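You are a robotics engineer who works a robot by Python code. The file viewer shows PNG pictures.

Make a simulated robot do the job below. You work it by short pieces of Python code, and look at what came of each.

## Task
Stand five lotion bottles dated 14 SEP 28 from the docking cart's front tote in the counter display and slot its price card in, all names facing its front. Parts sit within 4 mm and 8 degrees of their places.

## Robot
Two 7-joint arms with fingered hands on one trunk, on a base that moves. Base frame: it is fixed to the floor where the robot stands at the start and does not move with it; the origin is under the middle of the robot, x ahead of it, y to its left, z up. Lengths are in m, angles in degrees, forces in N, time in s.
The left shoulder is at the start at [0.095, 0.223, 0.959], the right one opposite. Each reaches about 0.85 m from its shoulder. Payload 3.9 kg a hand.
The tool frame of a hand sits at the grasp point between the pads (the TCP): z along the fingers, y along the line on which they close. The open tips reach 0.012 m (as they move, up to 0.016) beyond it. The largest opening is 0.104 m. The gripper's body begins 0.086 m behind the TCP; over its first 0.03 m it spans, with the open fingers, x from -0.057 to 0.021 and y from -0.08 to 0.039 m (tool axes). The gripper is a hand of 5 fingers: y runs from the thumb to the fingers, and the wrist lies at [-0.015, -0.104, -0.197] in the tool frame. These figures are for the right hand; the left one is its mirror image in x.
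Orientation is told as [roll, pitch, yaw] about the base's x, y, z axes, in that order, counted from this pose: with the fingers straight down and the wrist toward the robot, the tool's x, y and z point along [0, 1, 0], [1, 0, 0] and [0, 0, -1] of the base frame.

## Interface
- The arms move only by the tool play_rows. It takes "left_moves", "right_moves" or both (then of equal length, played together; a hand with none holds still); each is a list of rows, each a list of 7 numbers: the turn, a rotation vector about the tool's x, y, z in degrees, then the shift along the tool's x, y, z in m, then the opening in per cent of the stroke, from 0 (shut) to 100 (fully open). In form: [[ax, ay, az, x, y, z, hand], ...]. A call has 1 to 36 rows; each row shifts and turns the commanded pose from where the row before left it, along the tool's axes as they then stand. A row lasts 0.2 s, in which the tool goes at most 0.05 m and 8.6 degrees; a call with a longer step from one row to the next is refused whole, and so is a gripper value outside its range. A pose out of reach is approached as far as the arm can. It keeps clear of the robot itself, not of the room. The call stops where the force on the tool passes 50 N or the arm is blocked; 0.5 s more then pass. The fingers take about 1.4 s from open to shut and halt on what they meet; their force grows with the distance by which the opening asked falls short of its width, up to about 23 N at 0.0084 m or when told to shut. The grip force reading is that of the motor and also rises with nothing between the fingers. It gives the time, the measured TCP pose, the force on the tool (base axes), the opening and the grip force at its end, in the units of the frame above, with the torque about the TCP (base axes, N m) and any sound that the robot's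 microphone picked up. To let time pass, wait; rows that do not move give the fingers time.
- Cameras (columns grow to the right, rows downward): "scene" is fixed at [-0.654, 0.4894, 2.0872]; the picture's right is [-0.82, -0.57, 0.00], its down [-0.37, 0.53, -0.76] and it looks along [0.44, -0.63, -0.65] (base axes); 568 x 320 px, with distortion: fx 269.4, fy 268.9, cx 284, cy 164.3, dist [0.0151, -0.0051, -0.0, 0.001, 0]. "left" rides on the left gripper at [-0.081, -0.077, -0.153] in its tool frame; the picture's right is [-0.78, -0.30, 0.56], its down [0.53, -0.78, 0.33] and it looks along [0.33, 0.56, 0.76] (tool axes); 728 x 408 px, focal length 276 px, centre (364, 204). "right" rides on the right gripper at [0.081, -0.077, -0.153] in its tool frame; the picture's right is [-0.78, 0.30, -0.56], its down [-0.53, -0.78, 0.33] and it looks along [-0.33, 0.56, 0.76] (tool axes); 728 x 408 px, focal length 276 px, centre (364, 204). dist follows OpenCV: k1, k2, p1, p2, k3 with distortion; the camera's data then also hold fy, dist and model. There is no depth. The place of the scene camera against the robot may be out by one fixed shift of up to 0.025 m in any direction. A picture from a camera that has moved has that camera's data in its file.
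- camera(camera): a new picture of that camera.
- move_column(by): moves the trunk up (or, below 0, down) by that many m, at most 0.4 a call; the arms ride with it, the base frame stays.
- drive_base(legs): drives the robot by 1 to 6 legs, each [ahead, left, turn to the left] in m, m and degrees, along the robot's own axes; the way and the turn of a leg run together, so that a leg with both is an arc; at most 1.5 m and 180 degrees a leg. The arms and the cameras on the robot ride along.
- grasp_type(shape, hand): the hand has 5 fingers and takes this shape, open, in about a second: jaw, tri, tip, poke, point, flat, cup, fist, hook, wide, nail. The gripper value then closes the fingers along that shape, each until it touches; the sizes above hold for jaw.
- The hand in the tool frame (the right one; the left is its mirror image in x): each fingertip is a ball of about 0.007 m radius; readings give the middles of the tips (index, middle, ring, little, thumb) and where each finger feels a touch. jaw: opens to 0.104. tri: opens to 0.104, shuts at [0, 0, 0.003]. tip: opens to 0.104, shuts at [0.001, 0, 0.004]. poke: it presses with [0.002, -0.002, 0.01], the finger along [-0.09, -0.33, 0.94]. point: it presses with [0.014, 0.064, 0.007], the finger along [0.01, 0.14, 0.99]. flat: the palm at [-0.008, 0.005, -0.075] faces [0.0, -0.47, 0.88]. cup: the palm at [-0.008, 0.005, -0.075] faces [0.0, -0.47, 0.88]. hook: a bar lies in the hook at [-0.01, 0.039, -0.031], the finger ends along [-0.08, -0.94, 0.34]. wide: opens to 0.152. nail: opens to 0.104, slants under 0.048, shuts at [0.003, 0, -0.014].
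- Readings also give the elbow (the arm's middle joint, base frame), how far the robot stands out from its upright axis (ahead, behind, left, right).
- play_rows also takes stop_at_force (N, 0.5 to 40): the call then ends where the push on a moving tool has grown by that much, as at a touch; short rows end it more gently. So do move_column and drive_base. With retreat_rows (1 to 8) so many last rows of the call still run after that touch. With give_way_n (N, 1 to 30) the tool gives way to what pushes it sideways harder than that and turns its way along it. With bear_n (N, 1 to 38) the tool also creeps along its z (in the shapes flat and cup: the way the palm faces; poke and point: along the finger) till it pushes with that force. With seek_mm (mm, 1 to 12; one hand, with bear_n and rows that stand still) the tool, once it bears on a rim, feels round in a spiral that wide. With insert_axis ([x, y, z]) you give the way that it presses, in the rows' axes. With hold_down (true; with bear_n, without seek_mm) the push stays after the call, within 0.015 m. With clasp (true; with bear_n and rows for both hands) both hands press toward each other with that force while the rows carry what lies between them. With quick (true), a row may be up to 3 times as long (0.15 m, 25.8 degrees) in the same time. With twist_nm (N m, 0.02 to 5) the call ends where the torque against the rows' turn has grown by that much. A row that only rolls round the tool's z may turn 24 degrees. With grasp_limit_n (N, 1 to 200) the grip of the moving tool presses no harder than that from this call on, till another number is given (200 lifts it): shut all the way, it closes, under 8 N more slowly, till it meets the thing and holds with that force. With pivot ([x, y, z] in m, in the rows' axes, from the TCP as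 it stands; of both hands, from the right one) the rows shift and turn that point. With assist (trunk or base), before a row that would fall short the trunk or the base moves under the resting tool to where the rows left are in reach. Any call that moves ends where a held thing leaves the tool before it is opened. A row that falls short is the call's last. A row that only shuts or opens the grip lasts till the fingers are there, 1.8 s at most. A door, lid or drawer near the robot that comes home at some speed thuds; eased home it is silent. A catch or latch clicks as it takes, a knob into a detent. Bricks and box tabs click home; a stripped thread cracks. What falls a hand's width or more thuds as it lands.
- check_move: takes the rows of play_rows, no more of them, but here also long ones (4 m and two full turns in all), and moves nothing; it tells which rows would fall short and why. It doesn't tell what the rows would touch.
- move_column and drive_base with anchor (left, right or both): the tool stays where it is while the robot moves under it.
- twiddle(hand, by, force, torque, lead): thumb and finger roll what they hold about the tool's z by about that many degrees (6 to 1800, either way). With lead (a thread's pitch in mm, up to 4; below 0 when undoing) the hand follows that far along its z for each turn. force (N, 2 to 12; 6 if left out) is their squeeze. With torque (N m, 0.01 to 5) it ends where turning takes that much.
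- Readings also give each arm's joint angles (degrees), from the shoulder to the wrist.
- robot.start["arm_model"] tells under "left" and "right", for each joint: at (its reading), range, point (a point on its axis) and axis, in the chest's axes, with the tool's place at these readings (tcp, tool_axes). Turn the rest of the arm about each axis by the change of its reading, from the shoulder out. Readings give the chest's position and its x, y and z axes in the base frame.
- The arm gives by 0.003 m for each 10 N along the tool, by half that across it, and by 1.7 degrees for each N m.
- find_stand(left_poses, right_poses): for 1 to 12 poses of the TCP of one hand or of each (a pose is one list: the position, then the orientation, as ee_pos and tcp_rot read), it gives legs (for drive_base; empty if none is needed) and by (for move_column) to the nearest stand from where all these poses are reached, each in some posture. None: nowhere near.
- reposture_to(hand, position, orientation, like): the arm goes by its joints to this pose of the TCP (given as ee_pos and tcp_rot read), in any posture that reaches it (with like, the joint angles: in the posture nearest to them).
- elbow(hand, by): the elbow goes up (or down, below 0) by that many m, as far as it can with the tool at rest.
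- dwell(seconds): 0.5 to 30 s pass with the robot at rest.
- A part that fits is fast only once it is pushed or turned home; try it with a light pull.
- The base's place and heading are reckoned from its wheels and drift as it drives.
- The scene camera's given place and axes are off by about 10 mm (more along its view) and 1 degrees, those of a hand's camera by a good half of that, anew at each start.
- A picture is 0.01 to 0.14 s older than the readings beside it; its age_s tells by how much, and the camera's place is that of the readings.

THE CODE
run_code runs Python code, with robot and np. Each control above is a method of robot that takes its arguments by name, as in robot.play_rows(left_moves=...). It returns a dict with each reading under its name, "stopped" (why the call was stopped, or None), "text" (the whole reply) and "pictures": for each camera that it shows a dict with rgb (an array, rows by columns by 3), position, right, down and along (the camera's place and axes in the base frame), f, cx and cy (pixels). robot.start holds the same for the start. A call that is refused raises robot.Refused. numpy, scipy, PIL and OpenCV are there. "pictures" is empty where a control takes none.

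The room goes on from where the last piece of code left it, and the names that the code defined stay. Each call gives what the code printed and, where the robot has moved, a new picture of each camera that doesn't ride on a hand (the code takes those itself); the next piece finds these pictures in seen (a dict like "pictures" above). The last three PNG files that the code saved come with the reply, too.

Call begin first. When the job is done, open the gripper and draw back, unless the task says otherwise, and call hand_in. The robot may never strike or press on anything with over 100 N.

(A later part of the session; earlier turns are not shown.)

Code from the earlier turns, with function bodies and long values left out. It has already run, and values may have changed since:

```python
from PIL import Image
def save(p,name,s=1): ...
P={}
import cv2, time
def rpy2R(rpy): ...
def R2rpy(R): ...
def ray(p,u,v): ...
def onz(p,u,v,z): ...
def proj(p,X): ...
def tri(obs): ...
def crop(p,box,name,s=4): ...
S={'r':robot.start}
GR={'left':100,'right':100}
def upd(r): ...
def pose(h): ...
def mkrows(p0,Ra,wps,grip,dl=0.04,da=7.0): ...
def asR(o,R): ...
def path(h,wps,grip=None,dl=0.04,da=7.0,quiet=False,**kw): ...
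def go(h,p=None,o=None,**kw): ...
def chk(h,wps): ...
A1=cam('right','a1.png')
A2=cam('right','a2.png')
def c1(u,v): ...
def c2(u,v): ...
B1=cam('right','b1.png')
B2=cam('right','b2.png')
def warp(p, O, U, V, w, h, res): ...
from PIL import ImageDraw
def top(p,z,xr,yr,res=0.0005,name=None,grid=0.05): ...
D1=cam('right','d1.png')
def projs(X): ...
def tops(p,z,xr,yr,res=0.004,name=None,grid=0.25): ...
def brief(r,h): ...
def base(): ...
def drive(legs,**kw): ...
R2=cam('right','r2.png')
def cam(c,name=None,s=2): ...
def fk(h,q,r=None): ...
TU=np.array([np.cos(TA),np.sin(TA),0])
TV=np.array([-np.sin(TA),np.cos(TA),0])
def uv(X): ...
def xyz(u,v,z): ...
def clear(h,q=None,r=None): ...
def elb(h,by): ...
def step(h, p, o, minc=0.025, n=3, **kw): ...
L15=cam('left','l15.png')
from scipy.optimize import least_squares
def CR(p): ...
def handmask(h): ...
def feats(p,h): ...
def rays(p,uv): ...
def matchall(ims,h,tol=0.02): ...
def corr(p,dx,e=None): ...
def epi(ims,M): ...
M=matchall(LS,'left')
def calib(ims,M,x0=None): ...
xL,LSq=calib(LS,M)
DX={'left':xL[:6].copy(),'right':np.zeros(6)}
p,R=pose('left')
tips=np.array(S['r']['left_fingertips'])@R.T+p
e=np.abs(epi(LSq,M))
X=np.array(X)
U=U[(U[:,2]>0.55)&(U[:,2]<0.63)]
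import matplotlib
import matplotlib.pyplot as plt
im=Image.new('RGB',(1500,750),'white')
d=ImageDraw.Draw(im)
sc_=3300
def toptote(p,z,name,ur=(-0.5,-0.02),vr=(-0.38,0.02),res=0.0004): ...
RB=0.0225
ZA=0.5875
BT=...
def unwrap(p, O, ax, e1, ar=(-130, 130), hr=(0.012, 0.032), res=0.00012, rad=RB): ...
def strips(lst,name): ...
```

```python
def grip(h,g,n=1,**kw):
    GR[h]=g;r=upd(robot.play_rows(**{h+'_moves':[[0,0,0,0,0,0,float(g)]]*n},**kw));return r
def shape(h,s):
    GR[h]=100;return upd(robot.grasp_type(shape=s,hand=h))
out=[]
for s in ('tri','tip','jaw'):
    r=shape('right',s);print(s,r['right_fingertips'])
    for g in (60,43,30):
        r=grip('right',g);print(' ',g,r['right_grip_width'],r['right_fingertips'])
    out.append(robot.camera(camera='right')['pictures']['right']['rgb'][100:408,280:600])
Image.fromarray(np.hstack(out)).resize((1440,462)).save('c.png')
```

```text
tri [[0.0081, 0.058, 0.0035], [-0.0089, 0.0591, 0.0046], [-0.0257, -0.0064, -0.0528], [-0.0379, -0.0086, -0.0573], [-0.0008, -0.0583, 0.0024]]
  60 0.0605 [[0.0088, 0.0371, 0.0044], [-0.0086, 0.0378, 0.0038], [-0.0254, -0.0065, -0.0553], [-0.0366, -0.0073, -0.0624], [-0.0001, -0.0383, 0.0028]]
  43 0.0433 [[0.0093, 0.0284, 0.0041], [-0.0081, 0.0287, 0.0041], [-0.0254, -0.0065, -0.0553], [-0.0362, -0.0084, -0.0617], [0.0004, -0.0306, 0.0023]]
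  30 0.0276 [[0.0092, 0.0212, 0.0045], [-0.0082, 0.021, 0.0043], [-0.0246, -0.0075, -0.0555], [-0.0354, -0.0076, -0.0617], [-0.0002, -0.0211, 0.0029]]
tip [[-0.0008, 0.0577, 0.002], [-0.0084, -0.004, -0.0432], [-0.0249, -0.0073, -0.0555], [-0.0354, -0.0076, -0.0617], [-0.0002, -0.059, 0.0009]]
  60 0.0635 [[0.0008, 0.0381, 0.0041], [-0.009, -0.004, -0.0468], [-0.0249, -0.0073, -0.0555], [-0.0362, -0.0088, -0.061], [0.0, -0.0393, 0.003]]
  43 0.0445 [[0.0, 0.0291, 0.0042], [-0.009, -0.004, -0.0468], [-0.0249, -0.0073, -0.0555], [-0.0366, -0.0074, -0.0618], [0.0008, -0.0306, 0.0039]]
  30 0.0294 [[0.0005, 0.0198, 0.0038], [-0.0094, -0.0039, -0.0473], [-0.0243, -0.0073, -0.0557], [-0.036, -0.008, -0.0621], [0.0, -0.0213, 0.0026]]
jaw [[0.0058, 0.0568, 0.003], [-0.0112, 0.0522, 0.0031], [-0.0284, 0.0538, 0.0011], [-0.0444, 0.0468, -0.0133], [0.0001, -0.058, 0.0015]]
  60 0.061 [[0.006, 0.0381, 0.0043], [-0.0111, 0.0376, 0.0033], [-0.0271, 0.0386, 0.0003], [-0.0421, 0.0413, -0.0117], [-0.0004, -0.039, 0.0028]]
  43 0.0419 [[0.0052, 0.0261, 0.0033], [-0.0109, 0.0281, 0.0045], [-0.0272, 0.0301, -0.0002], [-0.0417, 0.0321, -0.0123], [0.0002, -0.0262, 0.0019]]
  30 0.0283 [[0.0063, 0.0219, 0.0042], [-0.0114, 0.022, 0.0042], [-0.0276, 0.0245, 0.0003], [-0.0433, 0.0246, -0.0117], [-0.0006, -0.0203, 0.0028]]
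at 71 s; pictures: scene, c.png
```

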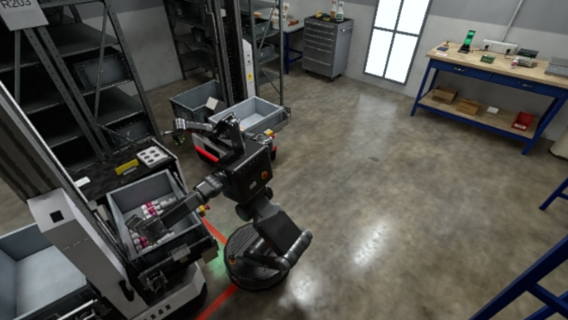

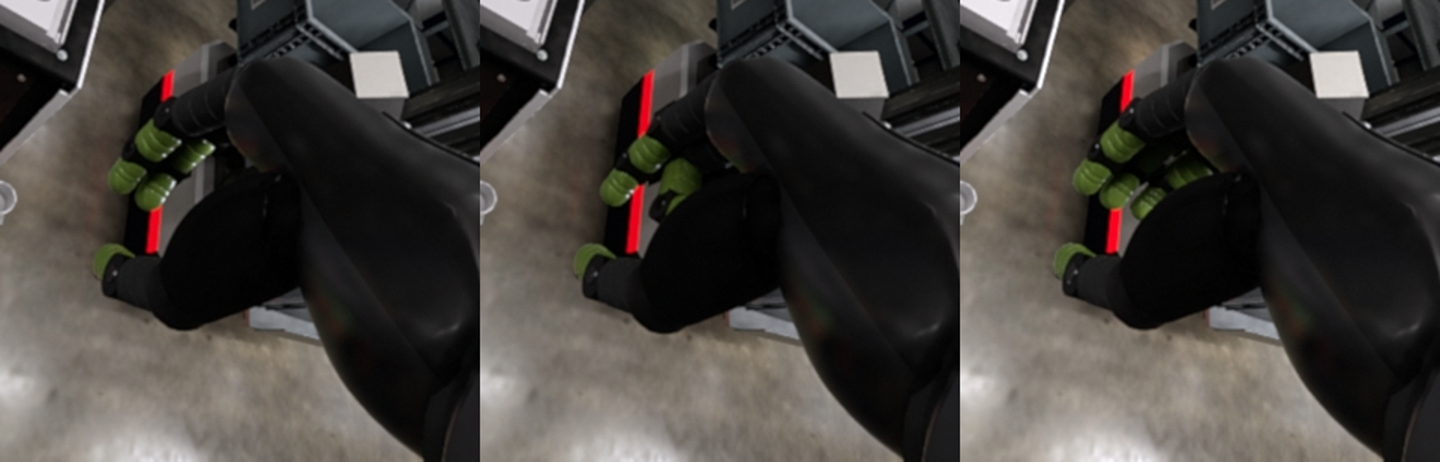

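```python
shape('right','tri')
step('left',(0.56,0.12,0.86),(0,0,-17),n=2)
step('left',(0.65,-0.08,0.93),(0,0,-10),n=2)
go('right',(0.66,-0.50,0.95),(0,0,0))
def legto(x,y,hd):
    bx,by,bh=S['r']['robot x, y, heading'];c,s=np.cos(np.radians(bh)),np.sin(np.radians(bh))
    return [float(c*(x-bx)+s*(y-by)),float(-s*(x-bx)+c*(y-by)),0.0],[0.0,0.0,float(hd-bh)]
print(tri([(A1,1380/2,320/2),(A2,1440/2,290/2)]))
print('cart2 tote corner',tri([(P['right'],1190/2,283/2),(R2,985/2,236/2),(B2,1130/2,268/2)]))
print('cart2 box',tri([(P['right'],1230/2,256/2),(R2,1022/2,191/2),(B2,1152/2,218/2)]))
drive([[0.0,-0.25,0]])
drive([[0,0,45.5]])
```

```text
left t 74.6 pos [0.5578, 0.1191, 0.8607] rot [0.2, 0.1, -17.3] F [0.2, -0.7, 0.5] T [-0.03, 0.0, 0.03] w 0.1037 gf 0.0 elb [0.1874, 0.2174, 1.1761] J [41.1, 112.1, -51.6, 121.9, 99.4, -30.2, -2.7]
  min clear ('wrist', (0.15, 'mast'))
left t 76.8 pos [0.6528, -0.0792, 0.926] rot [0.2, 0.5, -10.1] F [-0.7, 0.2, -0.4] T [-0.05, -0.05, 0.03] w 0.1038 gf 0.1 elb [0.4025, 0.169, 0.9762] J [61.0, 55.5, -34.8, 125.3, 59.1, -94.1, 41.0]
  min clear ('upper', (0.129, 'nearwall'))
right t 78.7 pos [0.6592, -0.5011, 0.9508] rot [-0.1, 0.0, 0.0] F [-0.9, -0.1, 1.0] T [0.0, -0.05, 0.04] w 0.1036 gf 0.1 elb [0.4464, -0.7851, 1.0552] J [89.6, 50.9, -66.2, 123.7, 60.6, -93.7, 65.4]
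(array([-0.2017,  0.853 ,  0.8747]), array([0.0925, 0.0925]))
cart2 tote corner (array([ 1.2174, -0.8903,  0.7586]), array([0.0028, 0.0029, 0.0006]))
cart2 box (array([ 1.3808, -1.0097,  0.7866]), array([0.002 , 0.0021, 0.0019]))
left t 81.0 pos [0.6508, -0.3358, 0.9272] rot [0.2, 0.4, -10.1] F [-0.2, 0.2, -0.6] T [-0.02, 0.0, 0.0] w 0.1038 gf 0.0 elb [0.3969, -0.089, 0.9745] J [60.7, 55.6, -34.9, 125.1, 59.0, -93.7, 40.8]
right t 81.0 pos [0.6581, -0.7604, 0.9506] rot [0.1, 0.2, -0.1] F [0.7, 0.4, 0.1] T [0.0, -0.05, 0.0] w 0.1036 gf 0.0 elb [0.4445, -1.0402, 1.0557] J [89.5, 51.0, -66.1, 123.7, 60.7, -93.6, 65.5]
base [0.1782, -0.5758, -0.4] out [0.554, 0.415, 0.566, 0.539] chest [0.1901, -0.5743, 1.0831] [0.9911, -0.0075, -0.1326] travel [-0.2, 0.191]
left t 83.6 pos [0.336, -0.0722, 0.9258] rot [0.1, 0.4, 35.8] F [0.1, -0.3, -0.3] T [-0.01, 0.02, 0.01] w 0.1038 gf 0.0 elb [-0.0154, -0.0795, 0.9771] J [60.7, 55.6, -34.9, 125.1, 59.0, -93.6, 40.8]
right t 83.6 pos [0.6446, -0.3612, 0.9503] rot [0.0, 0.1, 45.8] F [0.4, -1.0, -0.8] T [-0.03, 0.03, 0.02] w 0.1036 gf 0.0 elb [0.7012, -0.7108, 1.0567] J [89.5, 51.0, -66.1, 123.7, 60.7, -93.6, 65.5]
base [0.1817, -0.5727, 45.5] out [0.554, 0.415, 0.566, 0.538] chest [0.1868, -0.5672, 1.0829] [0.6956, 0.7061, -0.1326] travel [-0.2, 0.191]
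at 84 s; pictures: scene
```

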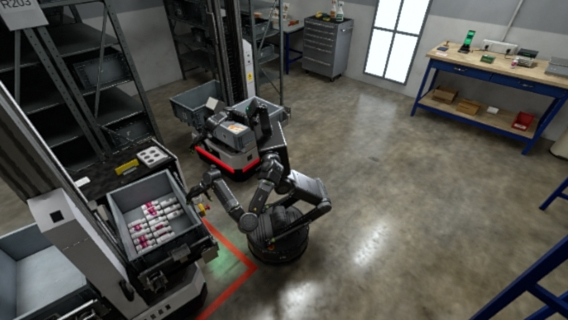

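```python
drive([legto(0.63,-0.58,45.5)[0]])
go('right',(1.13,-0.33,0.90),(0,0,30))
R3=cam('right','r3.png')
L16=cam('left','l16.png')
```

```text
left t 87.0 pos [0.7905, -0.083, 0.9261] rot [0.2, 0.4, 35.5] F [0.5, 0.7, 0.4] T [0.0, -0.02, 0.01] w 0.1038 gf 0.0 elb [0.4374, -0.0918, 0.9775] J [60.7, 55.6, -34.9, 125.1, 59.0, -93.6, 40.8]
right t 87.0 pos [1.0974, -0.3731, 0.9491] rot [0.1, 0.2, 45.6] F [0.2, -0.1, 0.5] T [-0.03, -0.02, -0.02] w 0.1036 gf 0.2 elb [1.152, -0.7246, 1.0577] J [89.5, 51.0, -66.1, 123.8, 60.7, -93.6, 65.5]
base [0.6314, -0.583, 45.3] out [0.554, 0.415, 0.566, 0.538] chest [0.6394, -0.5782, 1.0838] [0.6986, 0.7032, -0.1324] travel [-0.2, 0.191]
right t 88.1 pos [1.1307, -0.3293, 0.9005] rot [0.0, -0.1, 30.2] F [0.3, 0.8, 0.1] T [0.03, 0.0, 0.02] w 0.1036 gf 0.1 elb [1.1481, -0.6761, 1.0319] J [85.5, 42.1, -71.3, 112.6, 48.5, -96.5, 77.0]
at 88 s; pictures: scene, r3.png, l16.png
```

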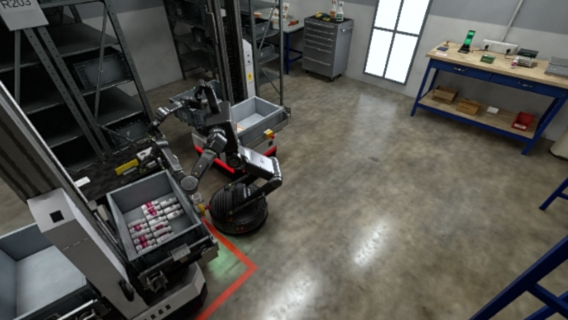

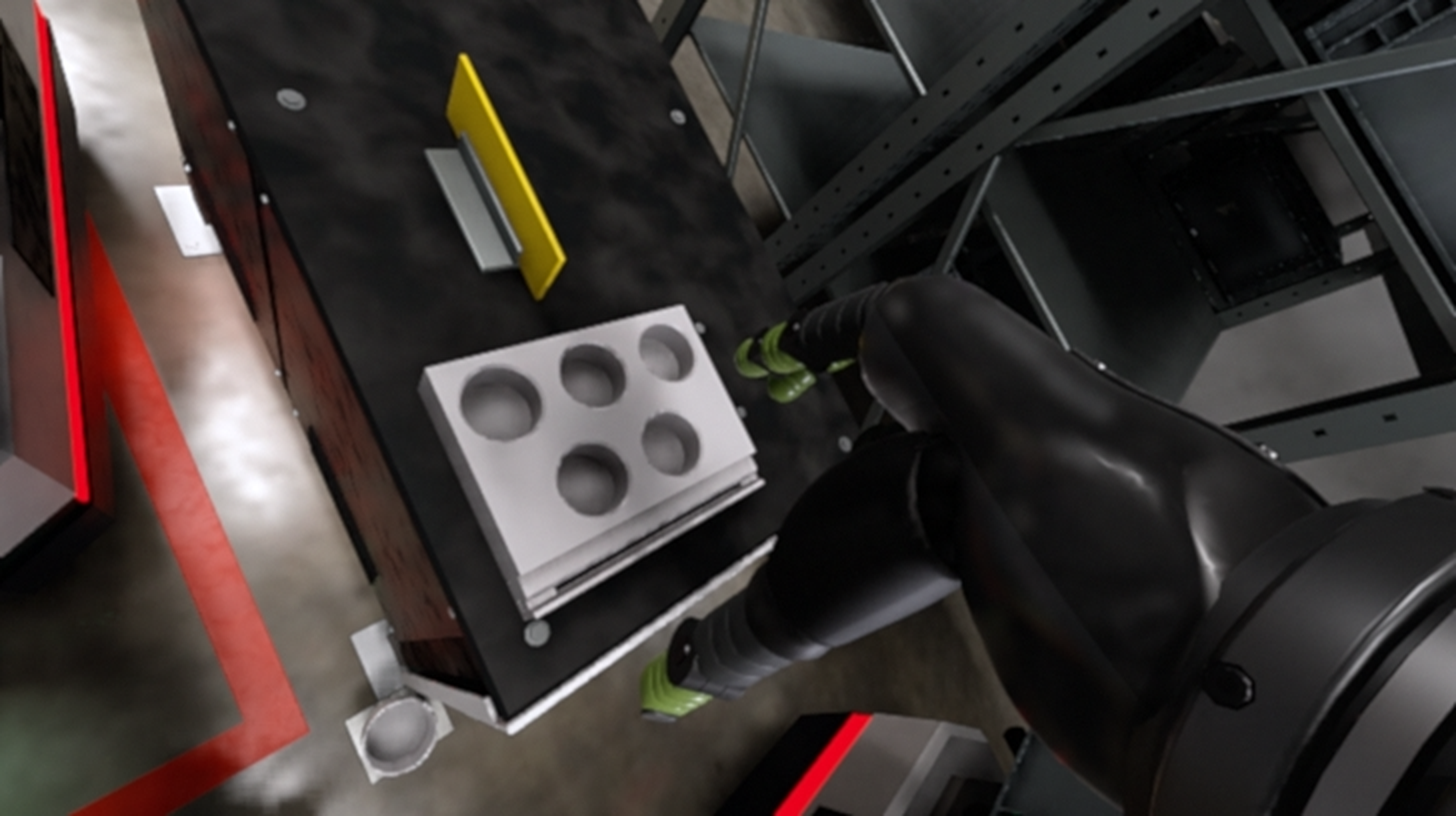

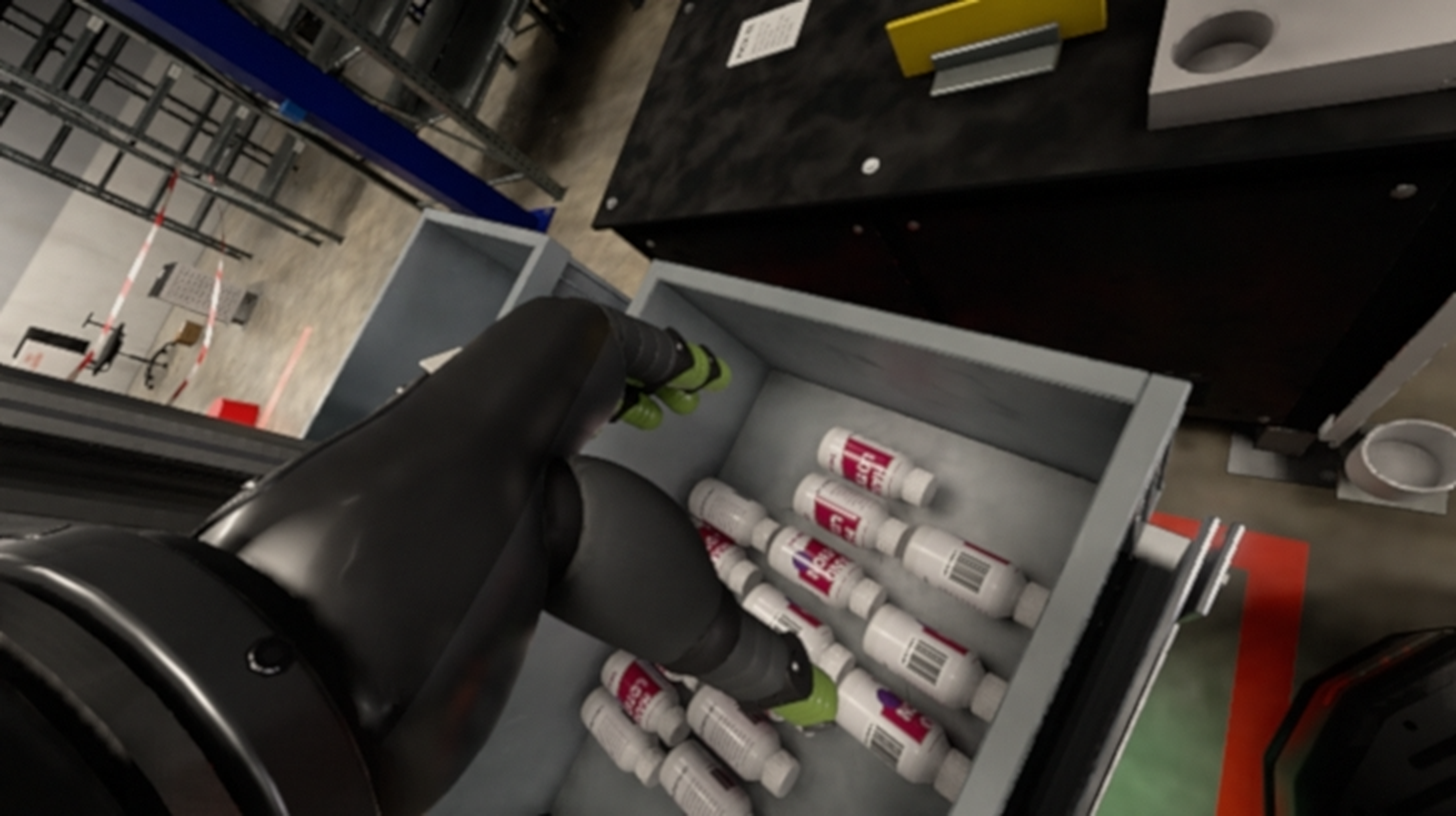

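```python
RS=[R3]
V=[((1.19,-0.31,0.81),(0,0,30)),((1.17,-0.36,0.80),(0,0,-5)),((1.18,-0.34,0.83),(0,20,20)),((1.22,-0.30,0.82),(15,10,60)),((1.24,-0.27,0.82),(0,0,85)),((1.22,-0.33,0.80),(-15,-15,70))]
for a,o in V:
    go('right',a,o);RS.append(cam('right'))
def sheet(ims,name,cols=2):
    rows=[np.hstack([p['rgb'] for p in ims[i:i+cols]]+[np.zeros_like(ims[0]['rgb'])]*(cols-len(ims[i:i+cols]))) for i in range(0,len(ims),cols)]
    Image.fromarray(np.vstack(rows)).save(name)
sheet(RS[1:],'sh.png')
```

```text
right t 89.9 pos [1.1893, -0.3097, 0.8083] rot [-0.2, -0.1, 29.5] F [0.1, 0.2, -0.4] T [0.03, -0.02, 0.02] w 0.1036 gf 0.1 elb [1.1441, -0.6794, 0.9956] J [77.7, 41.3, -75.8, 98.8, 40.3, -81.0, 72.7]
right t 91.4 pos [1.1701, -0.3596, 0.8004] rot [0.2, 0.2, -4.8] F [0.3, -0.6, 0.2] T [0.0, -0.02, 0.02] w 0.1036 gf 0.1 elb [1.1341, -0.6617, 0.979] J [74.8, 38.0, -74.2, 102.8, 37.3, -106.6, 104.6]
right t 92.8 pos [1.1808, -0.3405, 0.8324] rot [-0.2, 20.1, 20.3] F [0.7, -0.8, 0.6] T [0.03, 0.01, -0.02] w 0.1036 gf 0.0 elb [1.1426, -0.6644, 1.0058] J [80.0, 39.7, -68.2, 89.1, 60.2, -94.0, 68.5]
right t 94.6 pos [1.2202, -0.3003, 0.8177] rot [15.1, 9.5, 59.7] F [-0.2, 0.0, 0.1] T [0.02, 0.02, -0.03] w 0.1036 gf 0.0 elb [1.1357, -0.6781, 0.9837] J [74.1, 41.0, -60.2, 75.6, 74.8, -68.1, 19.4]
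right t 95.9 pos [1.2405, -0.2698, 0.8209] rot [0.3, 0.5, 84.9] F [0.0, -0.3, 0.5] T [-0.01, 0.01, -0.01] w 0.1036 gf 0.1 elb [1.136, -0.6548, 0.9872] J [76.4, 37.2, -61.9, 69.7, 77.9, -61.8, -14.5]
right t 97.1 pos [1.2188, -0.3311, 0.7993] rot [-15.1, -15.6, 70.2] F [0.0, -0.3, -0.6] T [0.01, -0.01, 0.01] w 0.1036 gf 0.1 elb [1.1224, -0.7644, 0.9557] J [58.8, 53.3, -61.1, 106.3, 29.3, -51.1, 31.9]
at 97 s; pictures: scene, sh.png
```

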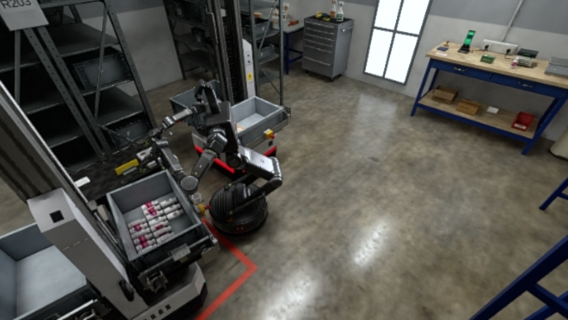

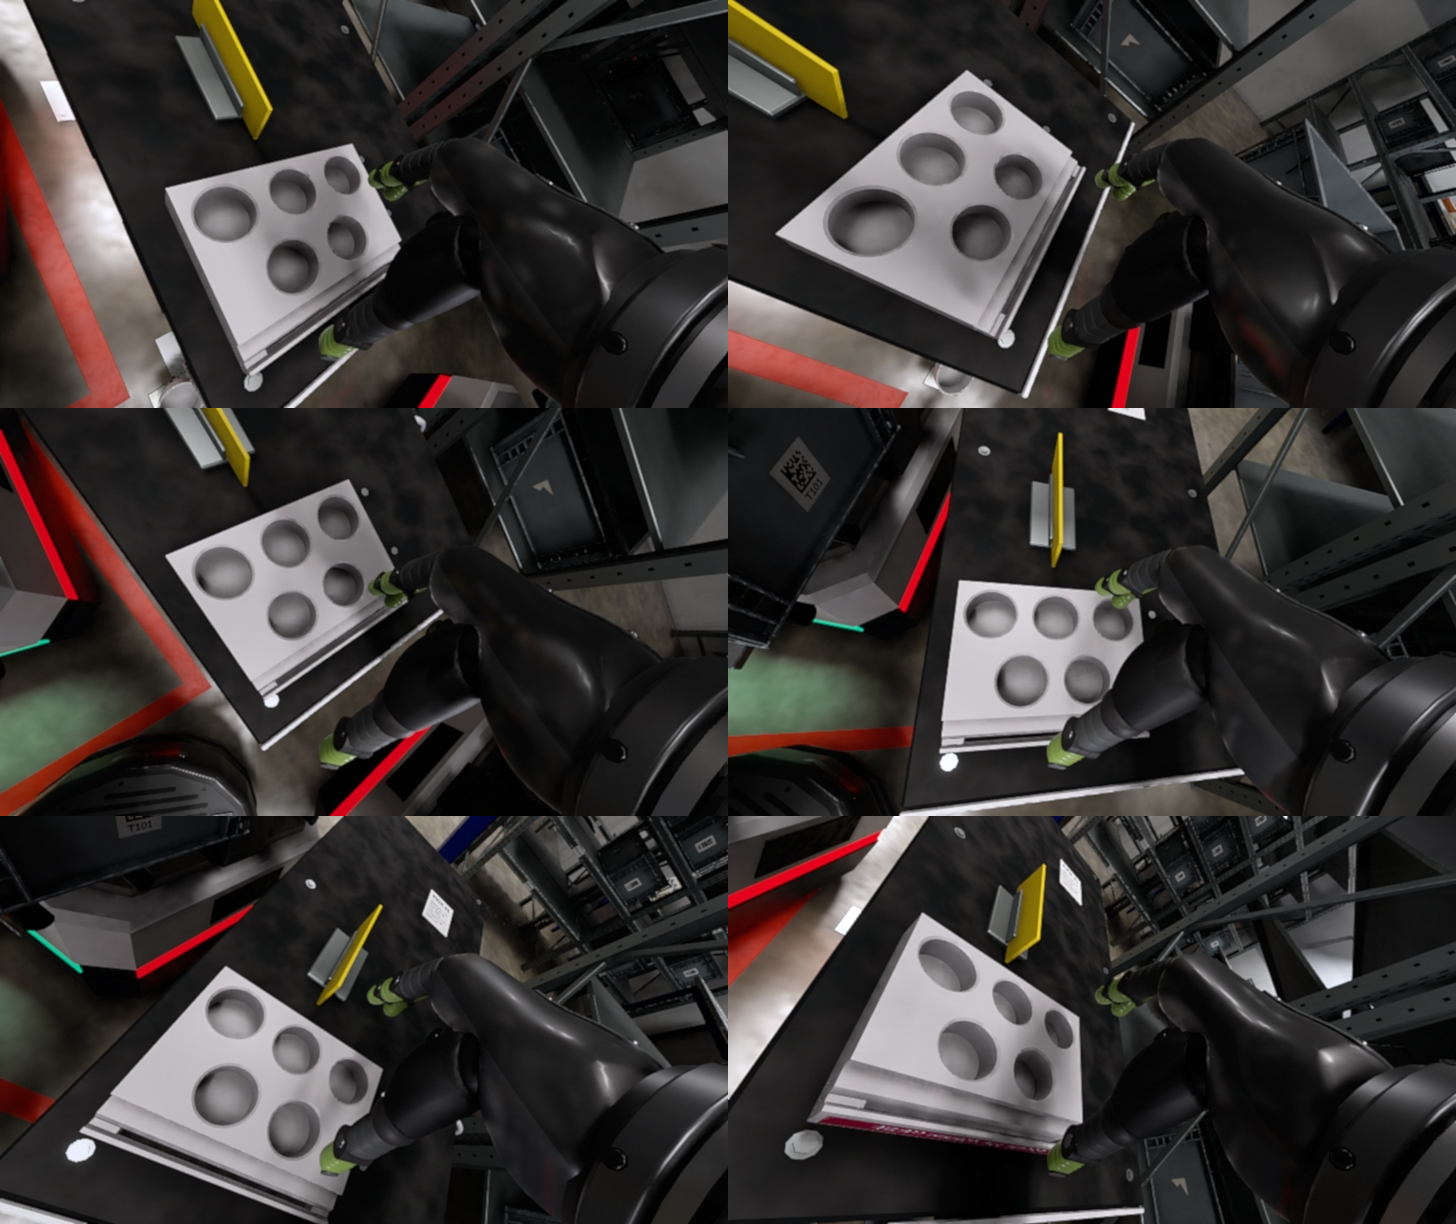

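```python
go('right',(1.24,-0.27,0.84),(10,0,90))
chk('right',[((1.27,-0.20,0.84),(20,0,110))])
go('right',(1.27,-0.20,0.84),(20,0,110));RS.append(cam('right','r4.png'))
go('right',(1.22,-0.38,0.80),(0,-15,90));RS.append(cam('right','r5.png'))
crop(RS[-2],(250,30,450,230),'c.png',5)
```

```text
right t 99.0 pos [1.24, -0.2706, 0.84] rot [10.0, 0.4, 90.1] F [0.2, 0.2, -0.5] T [0.04, 0.0, 0.02] w 0.1036 gf 0.1 elb [1.136, -0.6349, 1.0011] J [79.8, 33.7, -60.0, 56.7, 91.9, -69.1, -27.1]
right hand would fall short: row 1 (row 1: the arm is stretched; short by 0.046 m and 13.0 degrees; no clear posture reaches the last pose from here; it does with the base 0.1 m ahead and 0.0 to the left and the trunk moved by -0.15; with assist the robot looks for a place from which the rows are in reach)
right fingertips at the last pose, as now bent (base frame): [[1.243, -0.148, 0.84], [1.258, -0.141, 0.833], [1.314, -0.191, 0.884], [1.327, -0.189, 0.885], [1.291, -0.256, 0.838]]
right t 100.3 pos [1.2554, -0.2403, 0.8403] rot [13.9, 0.5, 98.1] F [0.3, 0.5, 0.6] T [0.01, 0.02, 0.03] w 0.1037 gf 0.0 elb [1.0907, -0.525, 1.0481] J [89.7, 13.8, -56.9, 12.5, 95.7, -79.3, -55.4]
   >> right hand out of reach, approached as far as the arm can: row 2 (row 2: the arm is stretched; short by 0.008 m and 2.0 degrees)
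right t 102.1 pos [1.2162, -0.3824, 0.7991] rot [0.3, -15.0, 89.9] F [0.2, -0.7, -0.8] T [-0.04, 0.01, -0.02] w 0.1037 gf 0.3 elb [1.1121, -0.8154, 0.9653] J [51.3, 60.9, -48.3, 94.4, 92.3, -42.9, -29.1]
at 102 s; pictures: scene, r4.png, r5.png, c.png
```

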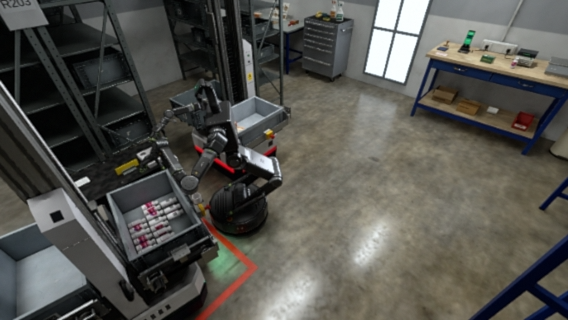

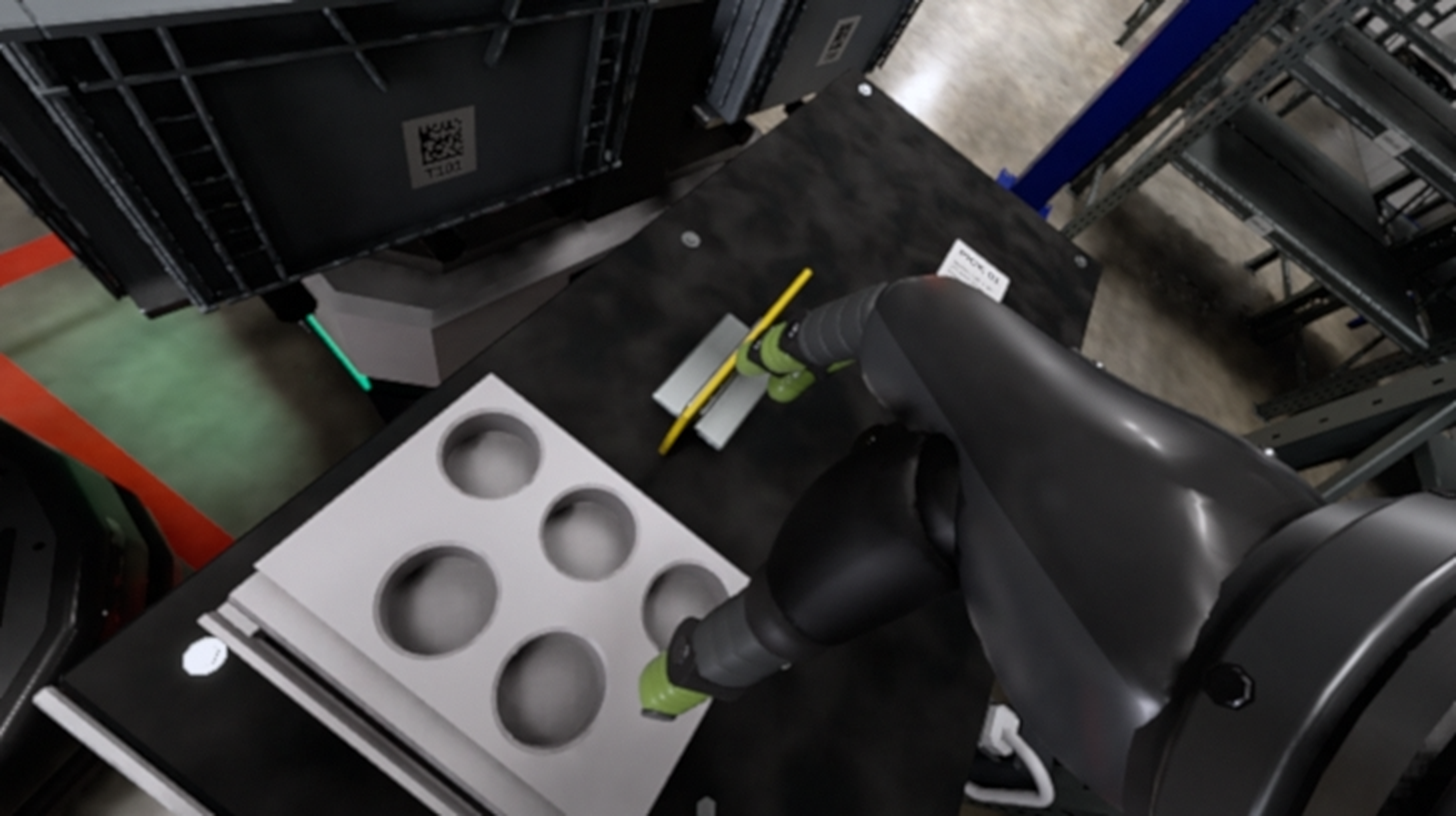

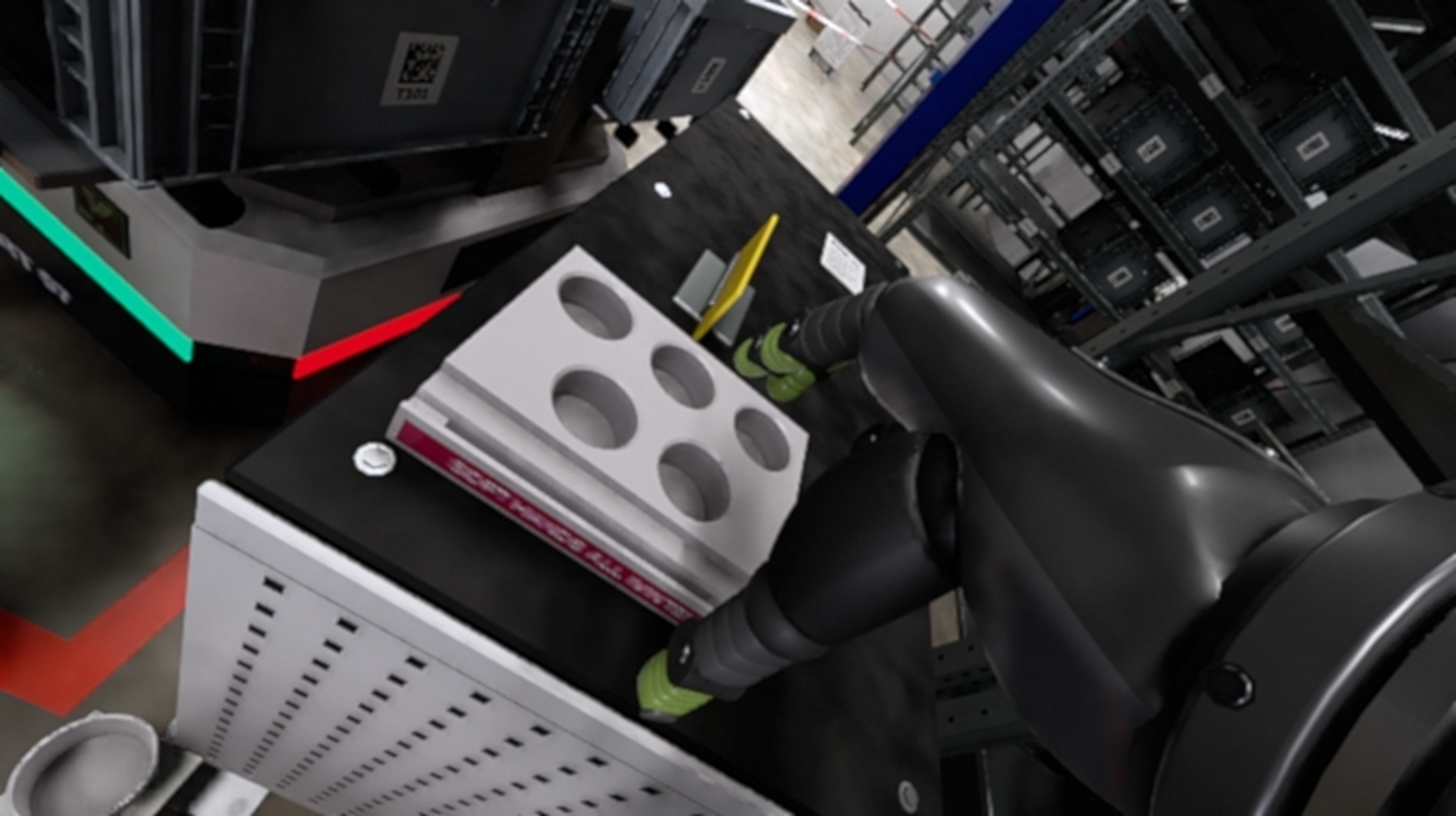

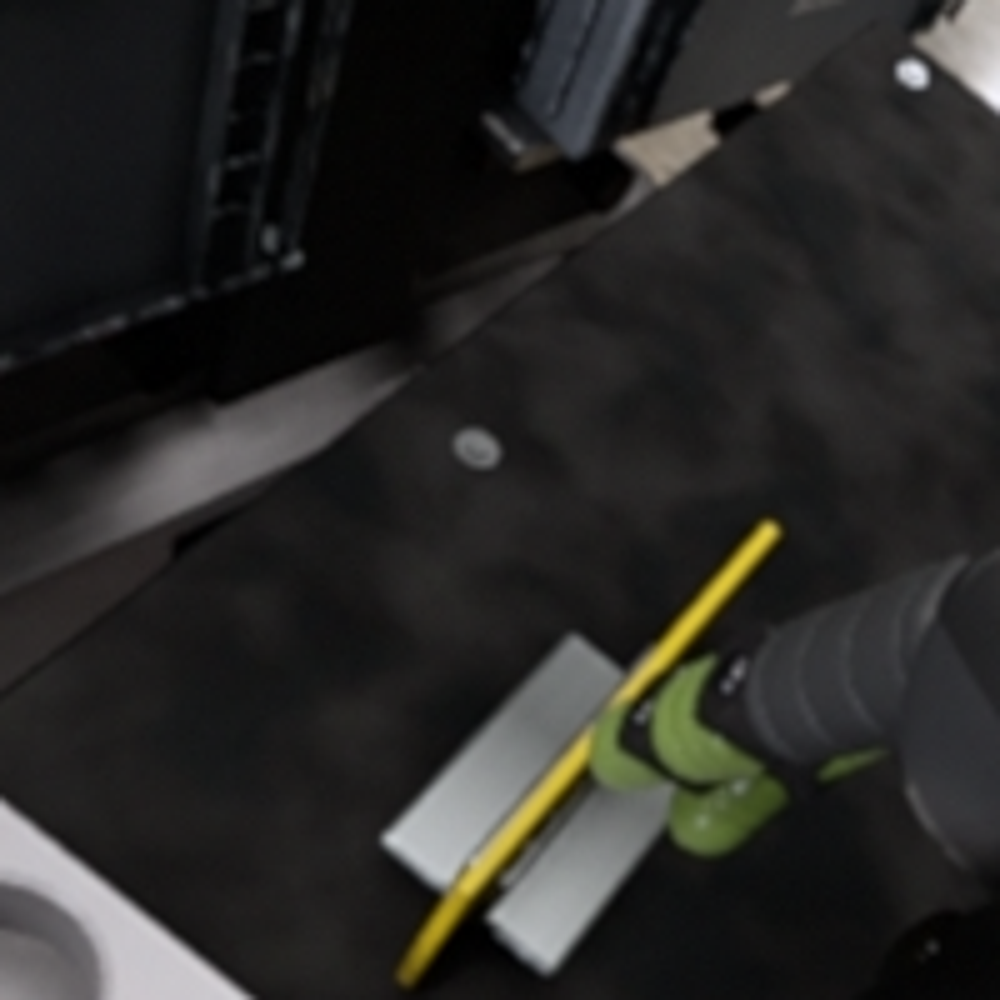

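```python
G0=[P['right'],A1,A2,B1,B2,D1]
M0=matchall(G0,'right');M1=matchall(RS,'right');print(len(M0),len(M1))
M1b=M1.copy();M1b[:,:2]+=len(G0);MR=np.vstack([M0,M1b])
xR,RSq=calib(G0+RS,MR);DX['right']=xR[:6].copy()
xR1,RSq1=calib(RS,M1)
p,R=pose('right');tips=np.array(S['r']['right_fingertips'])@R.T+p
im=Image.fromarray(RS[-1]['rgb']).resize((728*5,408*5),Image.BICUBIC);d=ImageDraw.Draw(im)
for q,col in ((RS[-1],'red'),(corr(RS[-1],DX['right']),'cyan')):
    for t in tips:
        u,v=proj(q,t)[0]*5;rr=0.007*276/((t-q['position'])@q['along'])*5;d.ellipse([u-rr,v-rr,u+rr,v+rr],outline=col,width=2)
im.crop((290*5,150*5,450*5,380*5)).save('c.png')
RSq=RSq[len(G0):]
```

```text
1684 1290
dx mm [-1.1109  2.866   2.7981] deg [-0.3251 -0.0564  0.1445] sd [0.9576 0.6603 1.4283 0.1045 0.0974 0.0962] med 0.35811888812715675
dx mm [-1.0612  2.5437  2.8407] deg [-0.328  -0.0646  0.0213] sd [1.0842 0.7432 1.6985 0.1479 0.1243 0.1484] med 0.480618802057479
at 102 s; pictures: c.png
```

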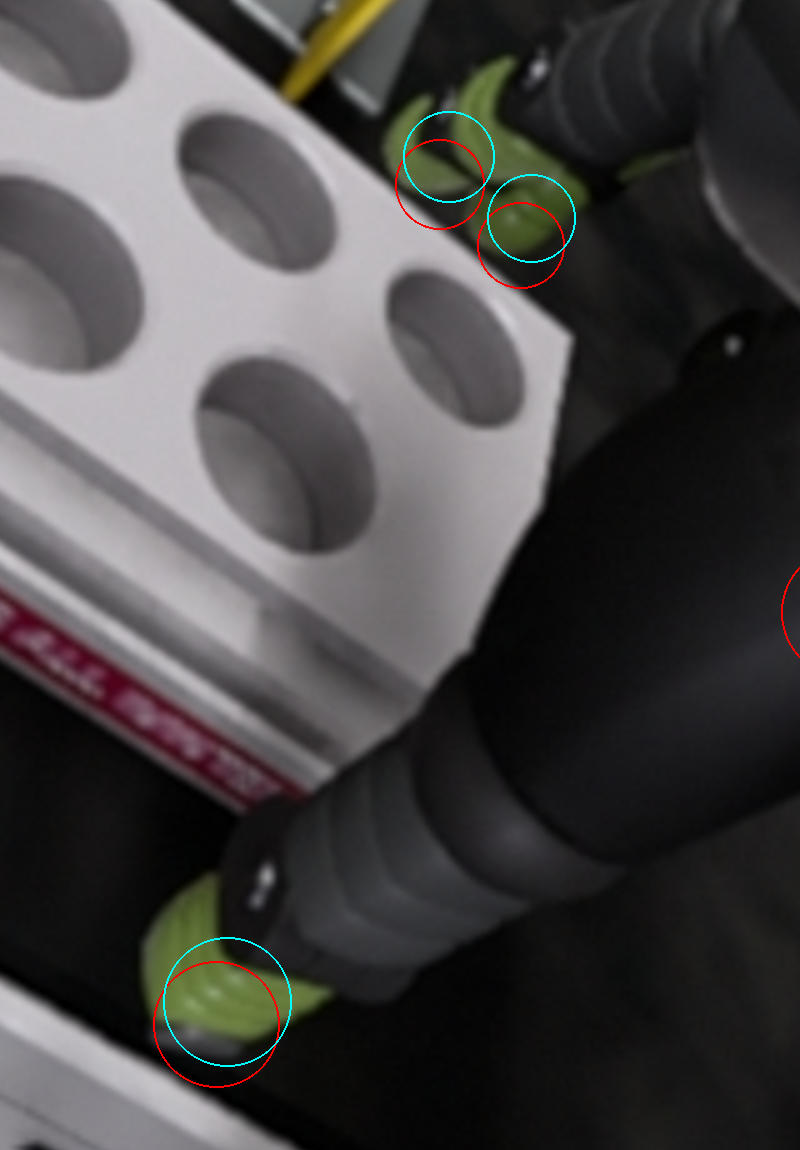

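```python
for nm,o in dict(BL=[(0,424,368),(7,492,373),(8,577,245)],FL=[(0,518,577),(7,255,566),(8,445,358)],BR=[(0,682,304),(7,749,580),(8,809,434)],
   lipL=[(0,532,612),(7,199,620),(8,399,405)],cardA=[(0,463,54),(7,808,269),(8,777,214)],screw=[(0,537,634),(7,204,656),(8,375,459)]).items():
    print(nm,*tri([(RSq[i],u/2,v/2) for i,u,v in o]))
ims=[np.array(top(RSq[i],0.725,(1.08,1.34),(-0.39,-0.15),0.0004,None,0.02)) for i in (2,3,5,7)]
Image.fromarray(np.vstack([np.hstack(ims[:2]),np.hstack(ims[2:])])).save('t1.png')
```

```text
BL [ 1.1252 -0.1905  0.7146] [0.0006 0.0006 0.0012]
FL [ 1.1095 -0.3213  0.7147] [0.0002 0.0011 0.001 ]
BR [ 1.3118 -0.217   0.7216] [0.0038 0.0066 0.0056]
lipL [ 1.1068 -0.3454  0.7052] [0.0026 0.0016 0.0014]
cardA [ 1.2454 -0.0063  0.7435] [0.0005 0.0002 0.0006]
screw [ 1.1096 -0.359   0.6815] [0.0003 0.0004 0.0006]
at 102 s; pictures: t1.png
```

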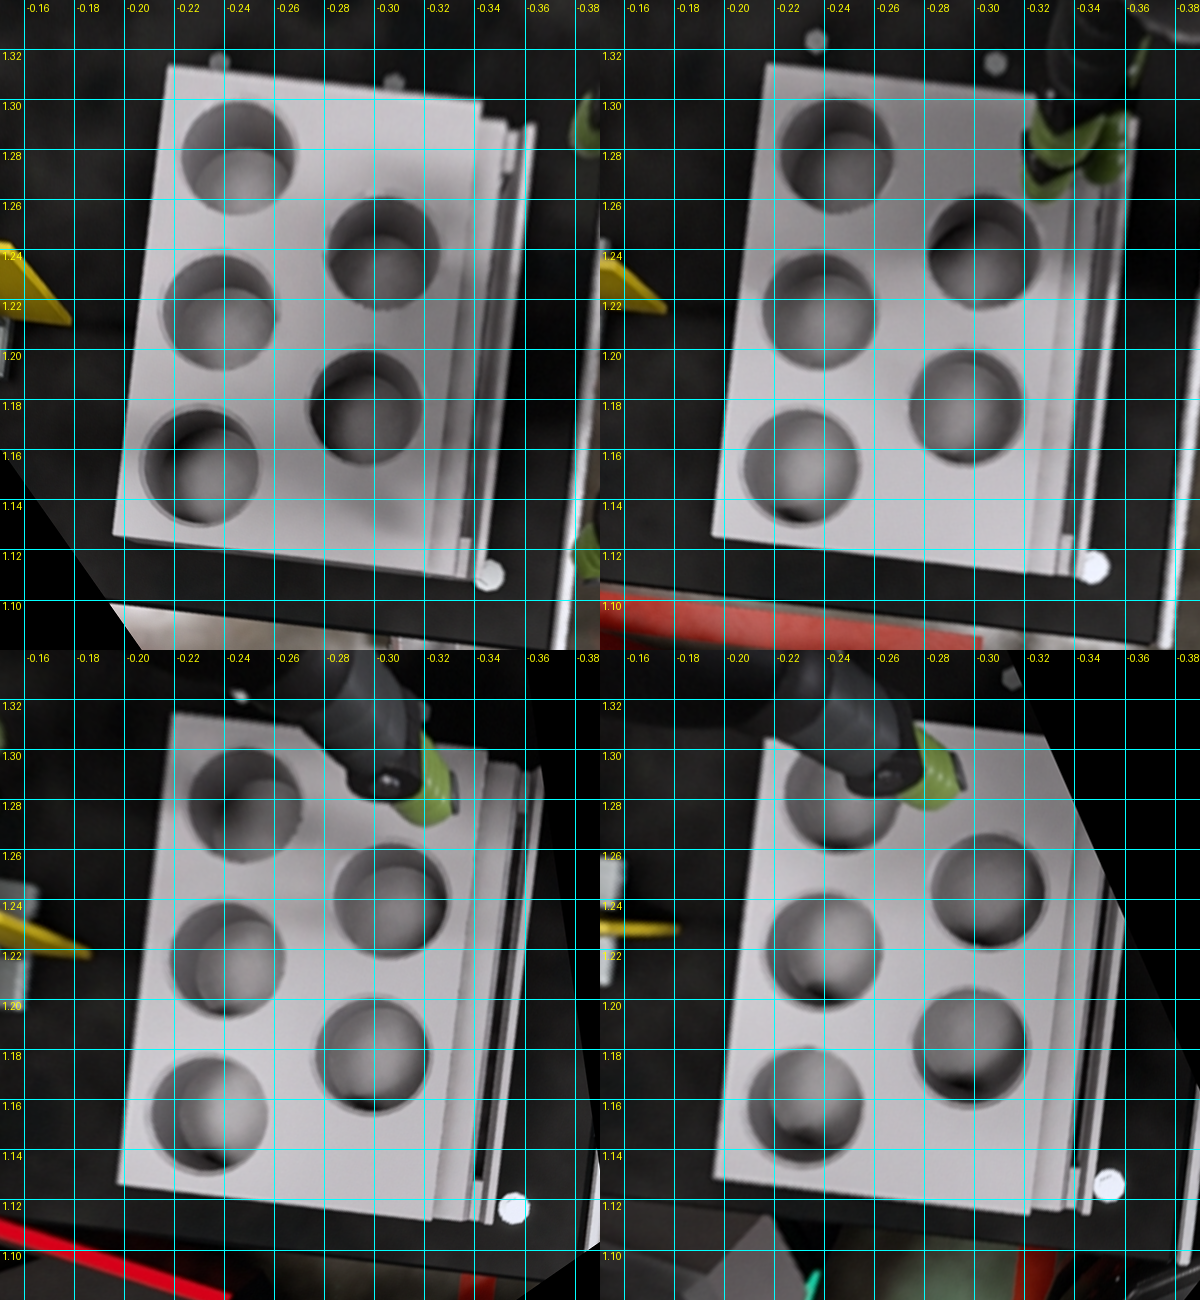

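```python
from scipy.ndimage import map_coordinates, gaussian_filter
def gray(p):
    if 'g' not in p: p['g']=gaussian_filter(p['rgb'].astype(float).mean(2),0.5)
    return p['g']
def edgesearch(p,uvp,n,rng,sign,thr=4,img=None):
    g=gray(p) if img is None else img;s=np.arange(-rng,rng+0.01,0.25)
    Q=uvp[:,None,:]+s[None,:,None]*n[:,None,:]-0.5
    I=map_coordinates(g,[Q[...,1],Q[...,0]],order=1,mode='nearest');G=np.gradient(I,0.25,axis=1)
    G=gaussian_filter(G,(0,2));G=np.where(np.array(sign)[:,None]==0,np.abs(G),G*np.array(sign)[:,None])
    k=G.argmax(1);i=np.arange(len(k));ok=(k>0)&(k<len(s)-1)&(G[i,k]>thr);k=np.clip(k,1,len(s)-2)
    a,b,c=G[i,k-1],G[i,k],G[i,k+1];off=s[k]+0.25*np.clip(0.5*(a-c)/(a-2*b+c-1e-9),-1,1)
    ok&=(uvp[:,0]>4)&(uvp[:,0]<723)&(uvp[:,1]>4)&(uvp[:,1]<403)
    return uvp+off[:,None]*n,ok
def dframe(x):
    a=x[3];return np.array(x[:3]),np.array([np.cos(a),np.sin(a),0]),np.array([np.sin(a),-np.cos(a),0]) # origin, along rows, front
def holes(x,g):
    O,E,Fr=dframe(x);return [O+E*g[0]*i+Fr*g[1]*j for i,j in ((-1,0),(0,0),(1,0),(-0.5,1),(0.5,1))]
def dmodel(x,g,use=range(5)):
    O,E,Fr=dframe(x);X=[];N=[];sg=[]
    t=np.linspace(0,2*np.pi,48,endpoint=False);n=np.cos(t)[:,None]*E+np.sin(t)[:,None]*Fr
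    for i,c in enumerate(holes(x,g)):
        if i in use: X.append(c+g[2]*n);N.append(n);sg+=[1]*48
    s=np.linspace(-0.95,0.95,30)[:,None]
    X.append(O-Fr*g[4]+E*g[3]*s);N.append(np.tile(-Fr,(30,1)))
    for k in (-1,1): X.append(O+k*E*g[3]+Fr*((g[5]-g[4])/2+s*(g[5]+g[4])/2));N.append(np.tile(k*E,(30,1)))
    sg+=[-1]*90
    X.append(O+Fr*g[5]+E*g[3]*s);N.append(np.tile(Fr,(30,1)));sg+=[-1]*30
    return np.vstack(X),np.vstack(N),np.array(sg)
def imnormal(p,X,N,Z=np.array([0,0,1.])):
    a=proj(p,X);t=proj(p,X+1e-4*np.cross(Z,N))-a;o=proj(p,X+1e-4*N)-a
    n=np.c_[t[:,1],-t[:,0]];n/=np.linalg.norm(n,axis=1,keepdims=True);n*=np.sign((n*o).sum(1))[:,None];return a,n
def maskok(m,a):
    return m[np.clip(a[:,1].astype(int),0,407),np.clip(a[:,0].astype(int),0,727)]>0
def fitdisp(ims,x,g,hs,free=True,use=range(5),rngs=(6,3,2),masks=None):
    n=len(ims);v=np.r_[x,g,np.zeros(6*n)];g0=np.array(g)
    for rng in rngs:
        obs=[]
        X,N,sg=dmodel(v[:4],v[4:10],use)
        for i,p in enumerate(ims):
            q=corr(p,np.zeros(6),v[10+6*i:16+6*i]);a,nn=imnormal(q,X,N);e,ok=edgesearch(p,a,nn,rng,sg,thr=5)
            ok&=maskok(handmask(hs[i]) if masks is None else masks[i],a);obs.append((e,nn,ok))
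        def f(v):
            X=dmodel(v[:4],v[4:10],use)[0];r=[]
            for i,p in enumerate(ims):
                e,nn,ok=obs[i];d=((proj(corr(p,np.zeros(6),v[10+6*i:16+6*i]),X)-e)*nn).sum(1)[ok]/0.4
                r.append(np.sign(d)*np.sqrt(2*np.log1p(d*d/2))*0.5)
            return np.r_[np.concatenate(r),(v[10:].reshape(-1,6)/[0.0008,0.0008,0.0008,0.002,0.002,0.002]).ravel(),(v[4:10]-g0)/(0.01 if free else 1e-5)]
        s=least_squares(f,v,x_scale=0.001,max_nfev=30);v=s.x
    print('disp',v[:3],np.degrees(v[3]),'g',v[4:10],'n',[int(o[2].sum()) for o in obs],'rms',np.sqrt(np.mean(s.fun**2)))
    return v[:4],v[4:10],[corr(p,np.zeros(6),v[10+6*i:16+6*i]) for i,p in enumerate(ims)],v[10:].reshape(-1,6)
RSc=[corr(p,DX['right']) for p in RS]
DXp,DG,RSd,ee=fitdisp(RSc,[1.2205,-0.2365,0.715,np.radians(-6.6)],[0.066,0.066,0.0245,0.098,0.034,0.098],['right']*len(RSc))
print(np.round(ee*[1e3,1e3,1e3,57,57,57],2));print(np.array(holes(DXp,DG)))
def overlay(p,X,name,box=None,s=3,col='cyan'):
    im=Image.fromarray(p['rgb']).resize((728*s,408*s),Image.BICUBIC);d=ImageDraw.Draw(im)
    for u,v in proj(p,X)*s: d.ellipse([u-1,v-1,u+1,v+1],fill=col)
    if box: im=im.crop([b*s for b in box])
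    im.save(name)
overlay(RSd[2],dmodel(DXp,DG)[0],'c.png',(30,50,400,380),4)
```

```text
disp [ 1.2196 -0.2359  0.7136] -6.6842488860275315 g [0.0652 0.0653 0.0238 0.0984 0.0343 0.098 ] n [347, 321, 323, 337, 270, 324, 321, 301, 318] rms 0.42220398748982807
[[ 0.69 -0.27  0.03 -0.05 -0.06 -0.  ]
 [-0.21 -0.12  0.25 -0.01 -0.04  0.04]
 [-1.5   0.18  0.04  0.05  0.11 -0.03]
 [ 0.3   0.79  0.35  0.09  0.02  0.02]
 [ 0.17  0.28 -0.36  0.01 -0.04  0.03]
 [ 0.52  0.46 -0.14  0.06 -0.04 -0.09]
 [-0.49 -1.57  0.65 -0.06  0.02 -0.12]
 [-0.58 -0.1  -0.66 -0.03 -0.01  0.09]
 [ 1.09  0.35 -0.17  0.07 -0.09 -0.06]]
[[ 1.1548 -0.2283  0.7136]
 [ 1.2196 -0.2359  0.7136]
 [ 1.2844 -0.2435  0.7136]
 [ 1.1796 -0.2969  0.7136]
 [ 1.2444 -0.3045  0.7136]]
at 102 s; pictures: c.png
```

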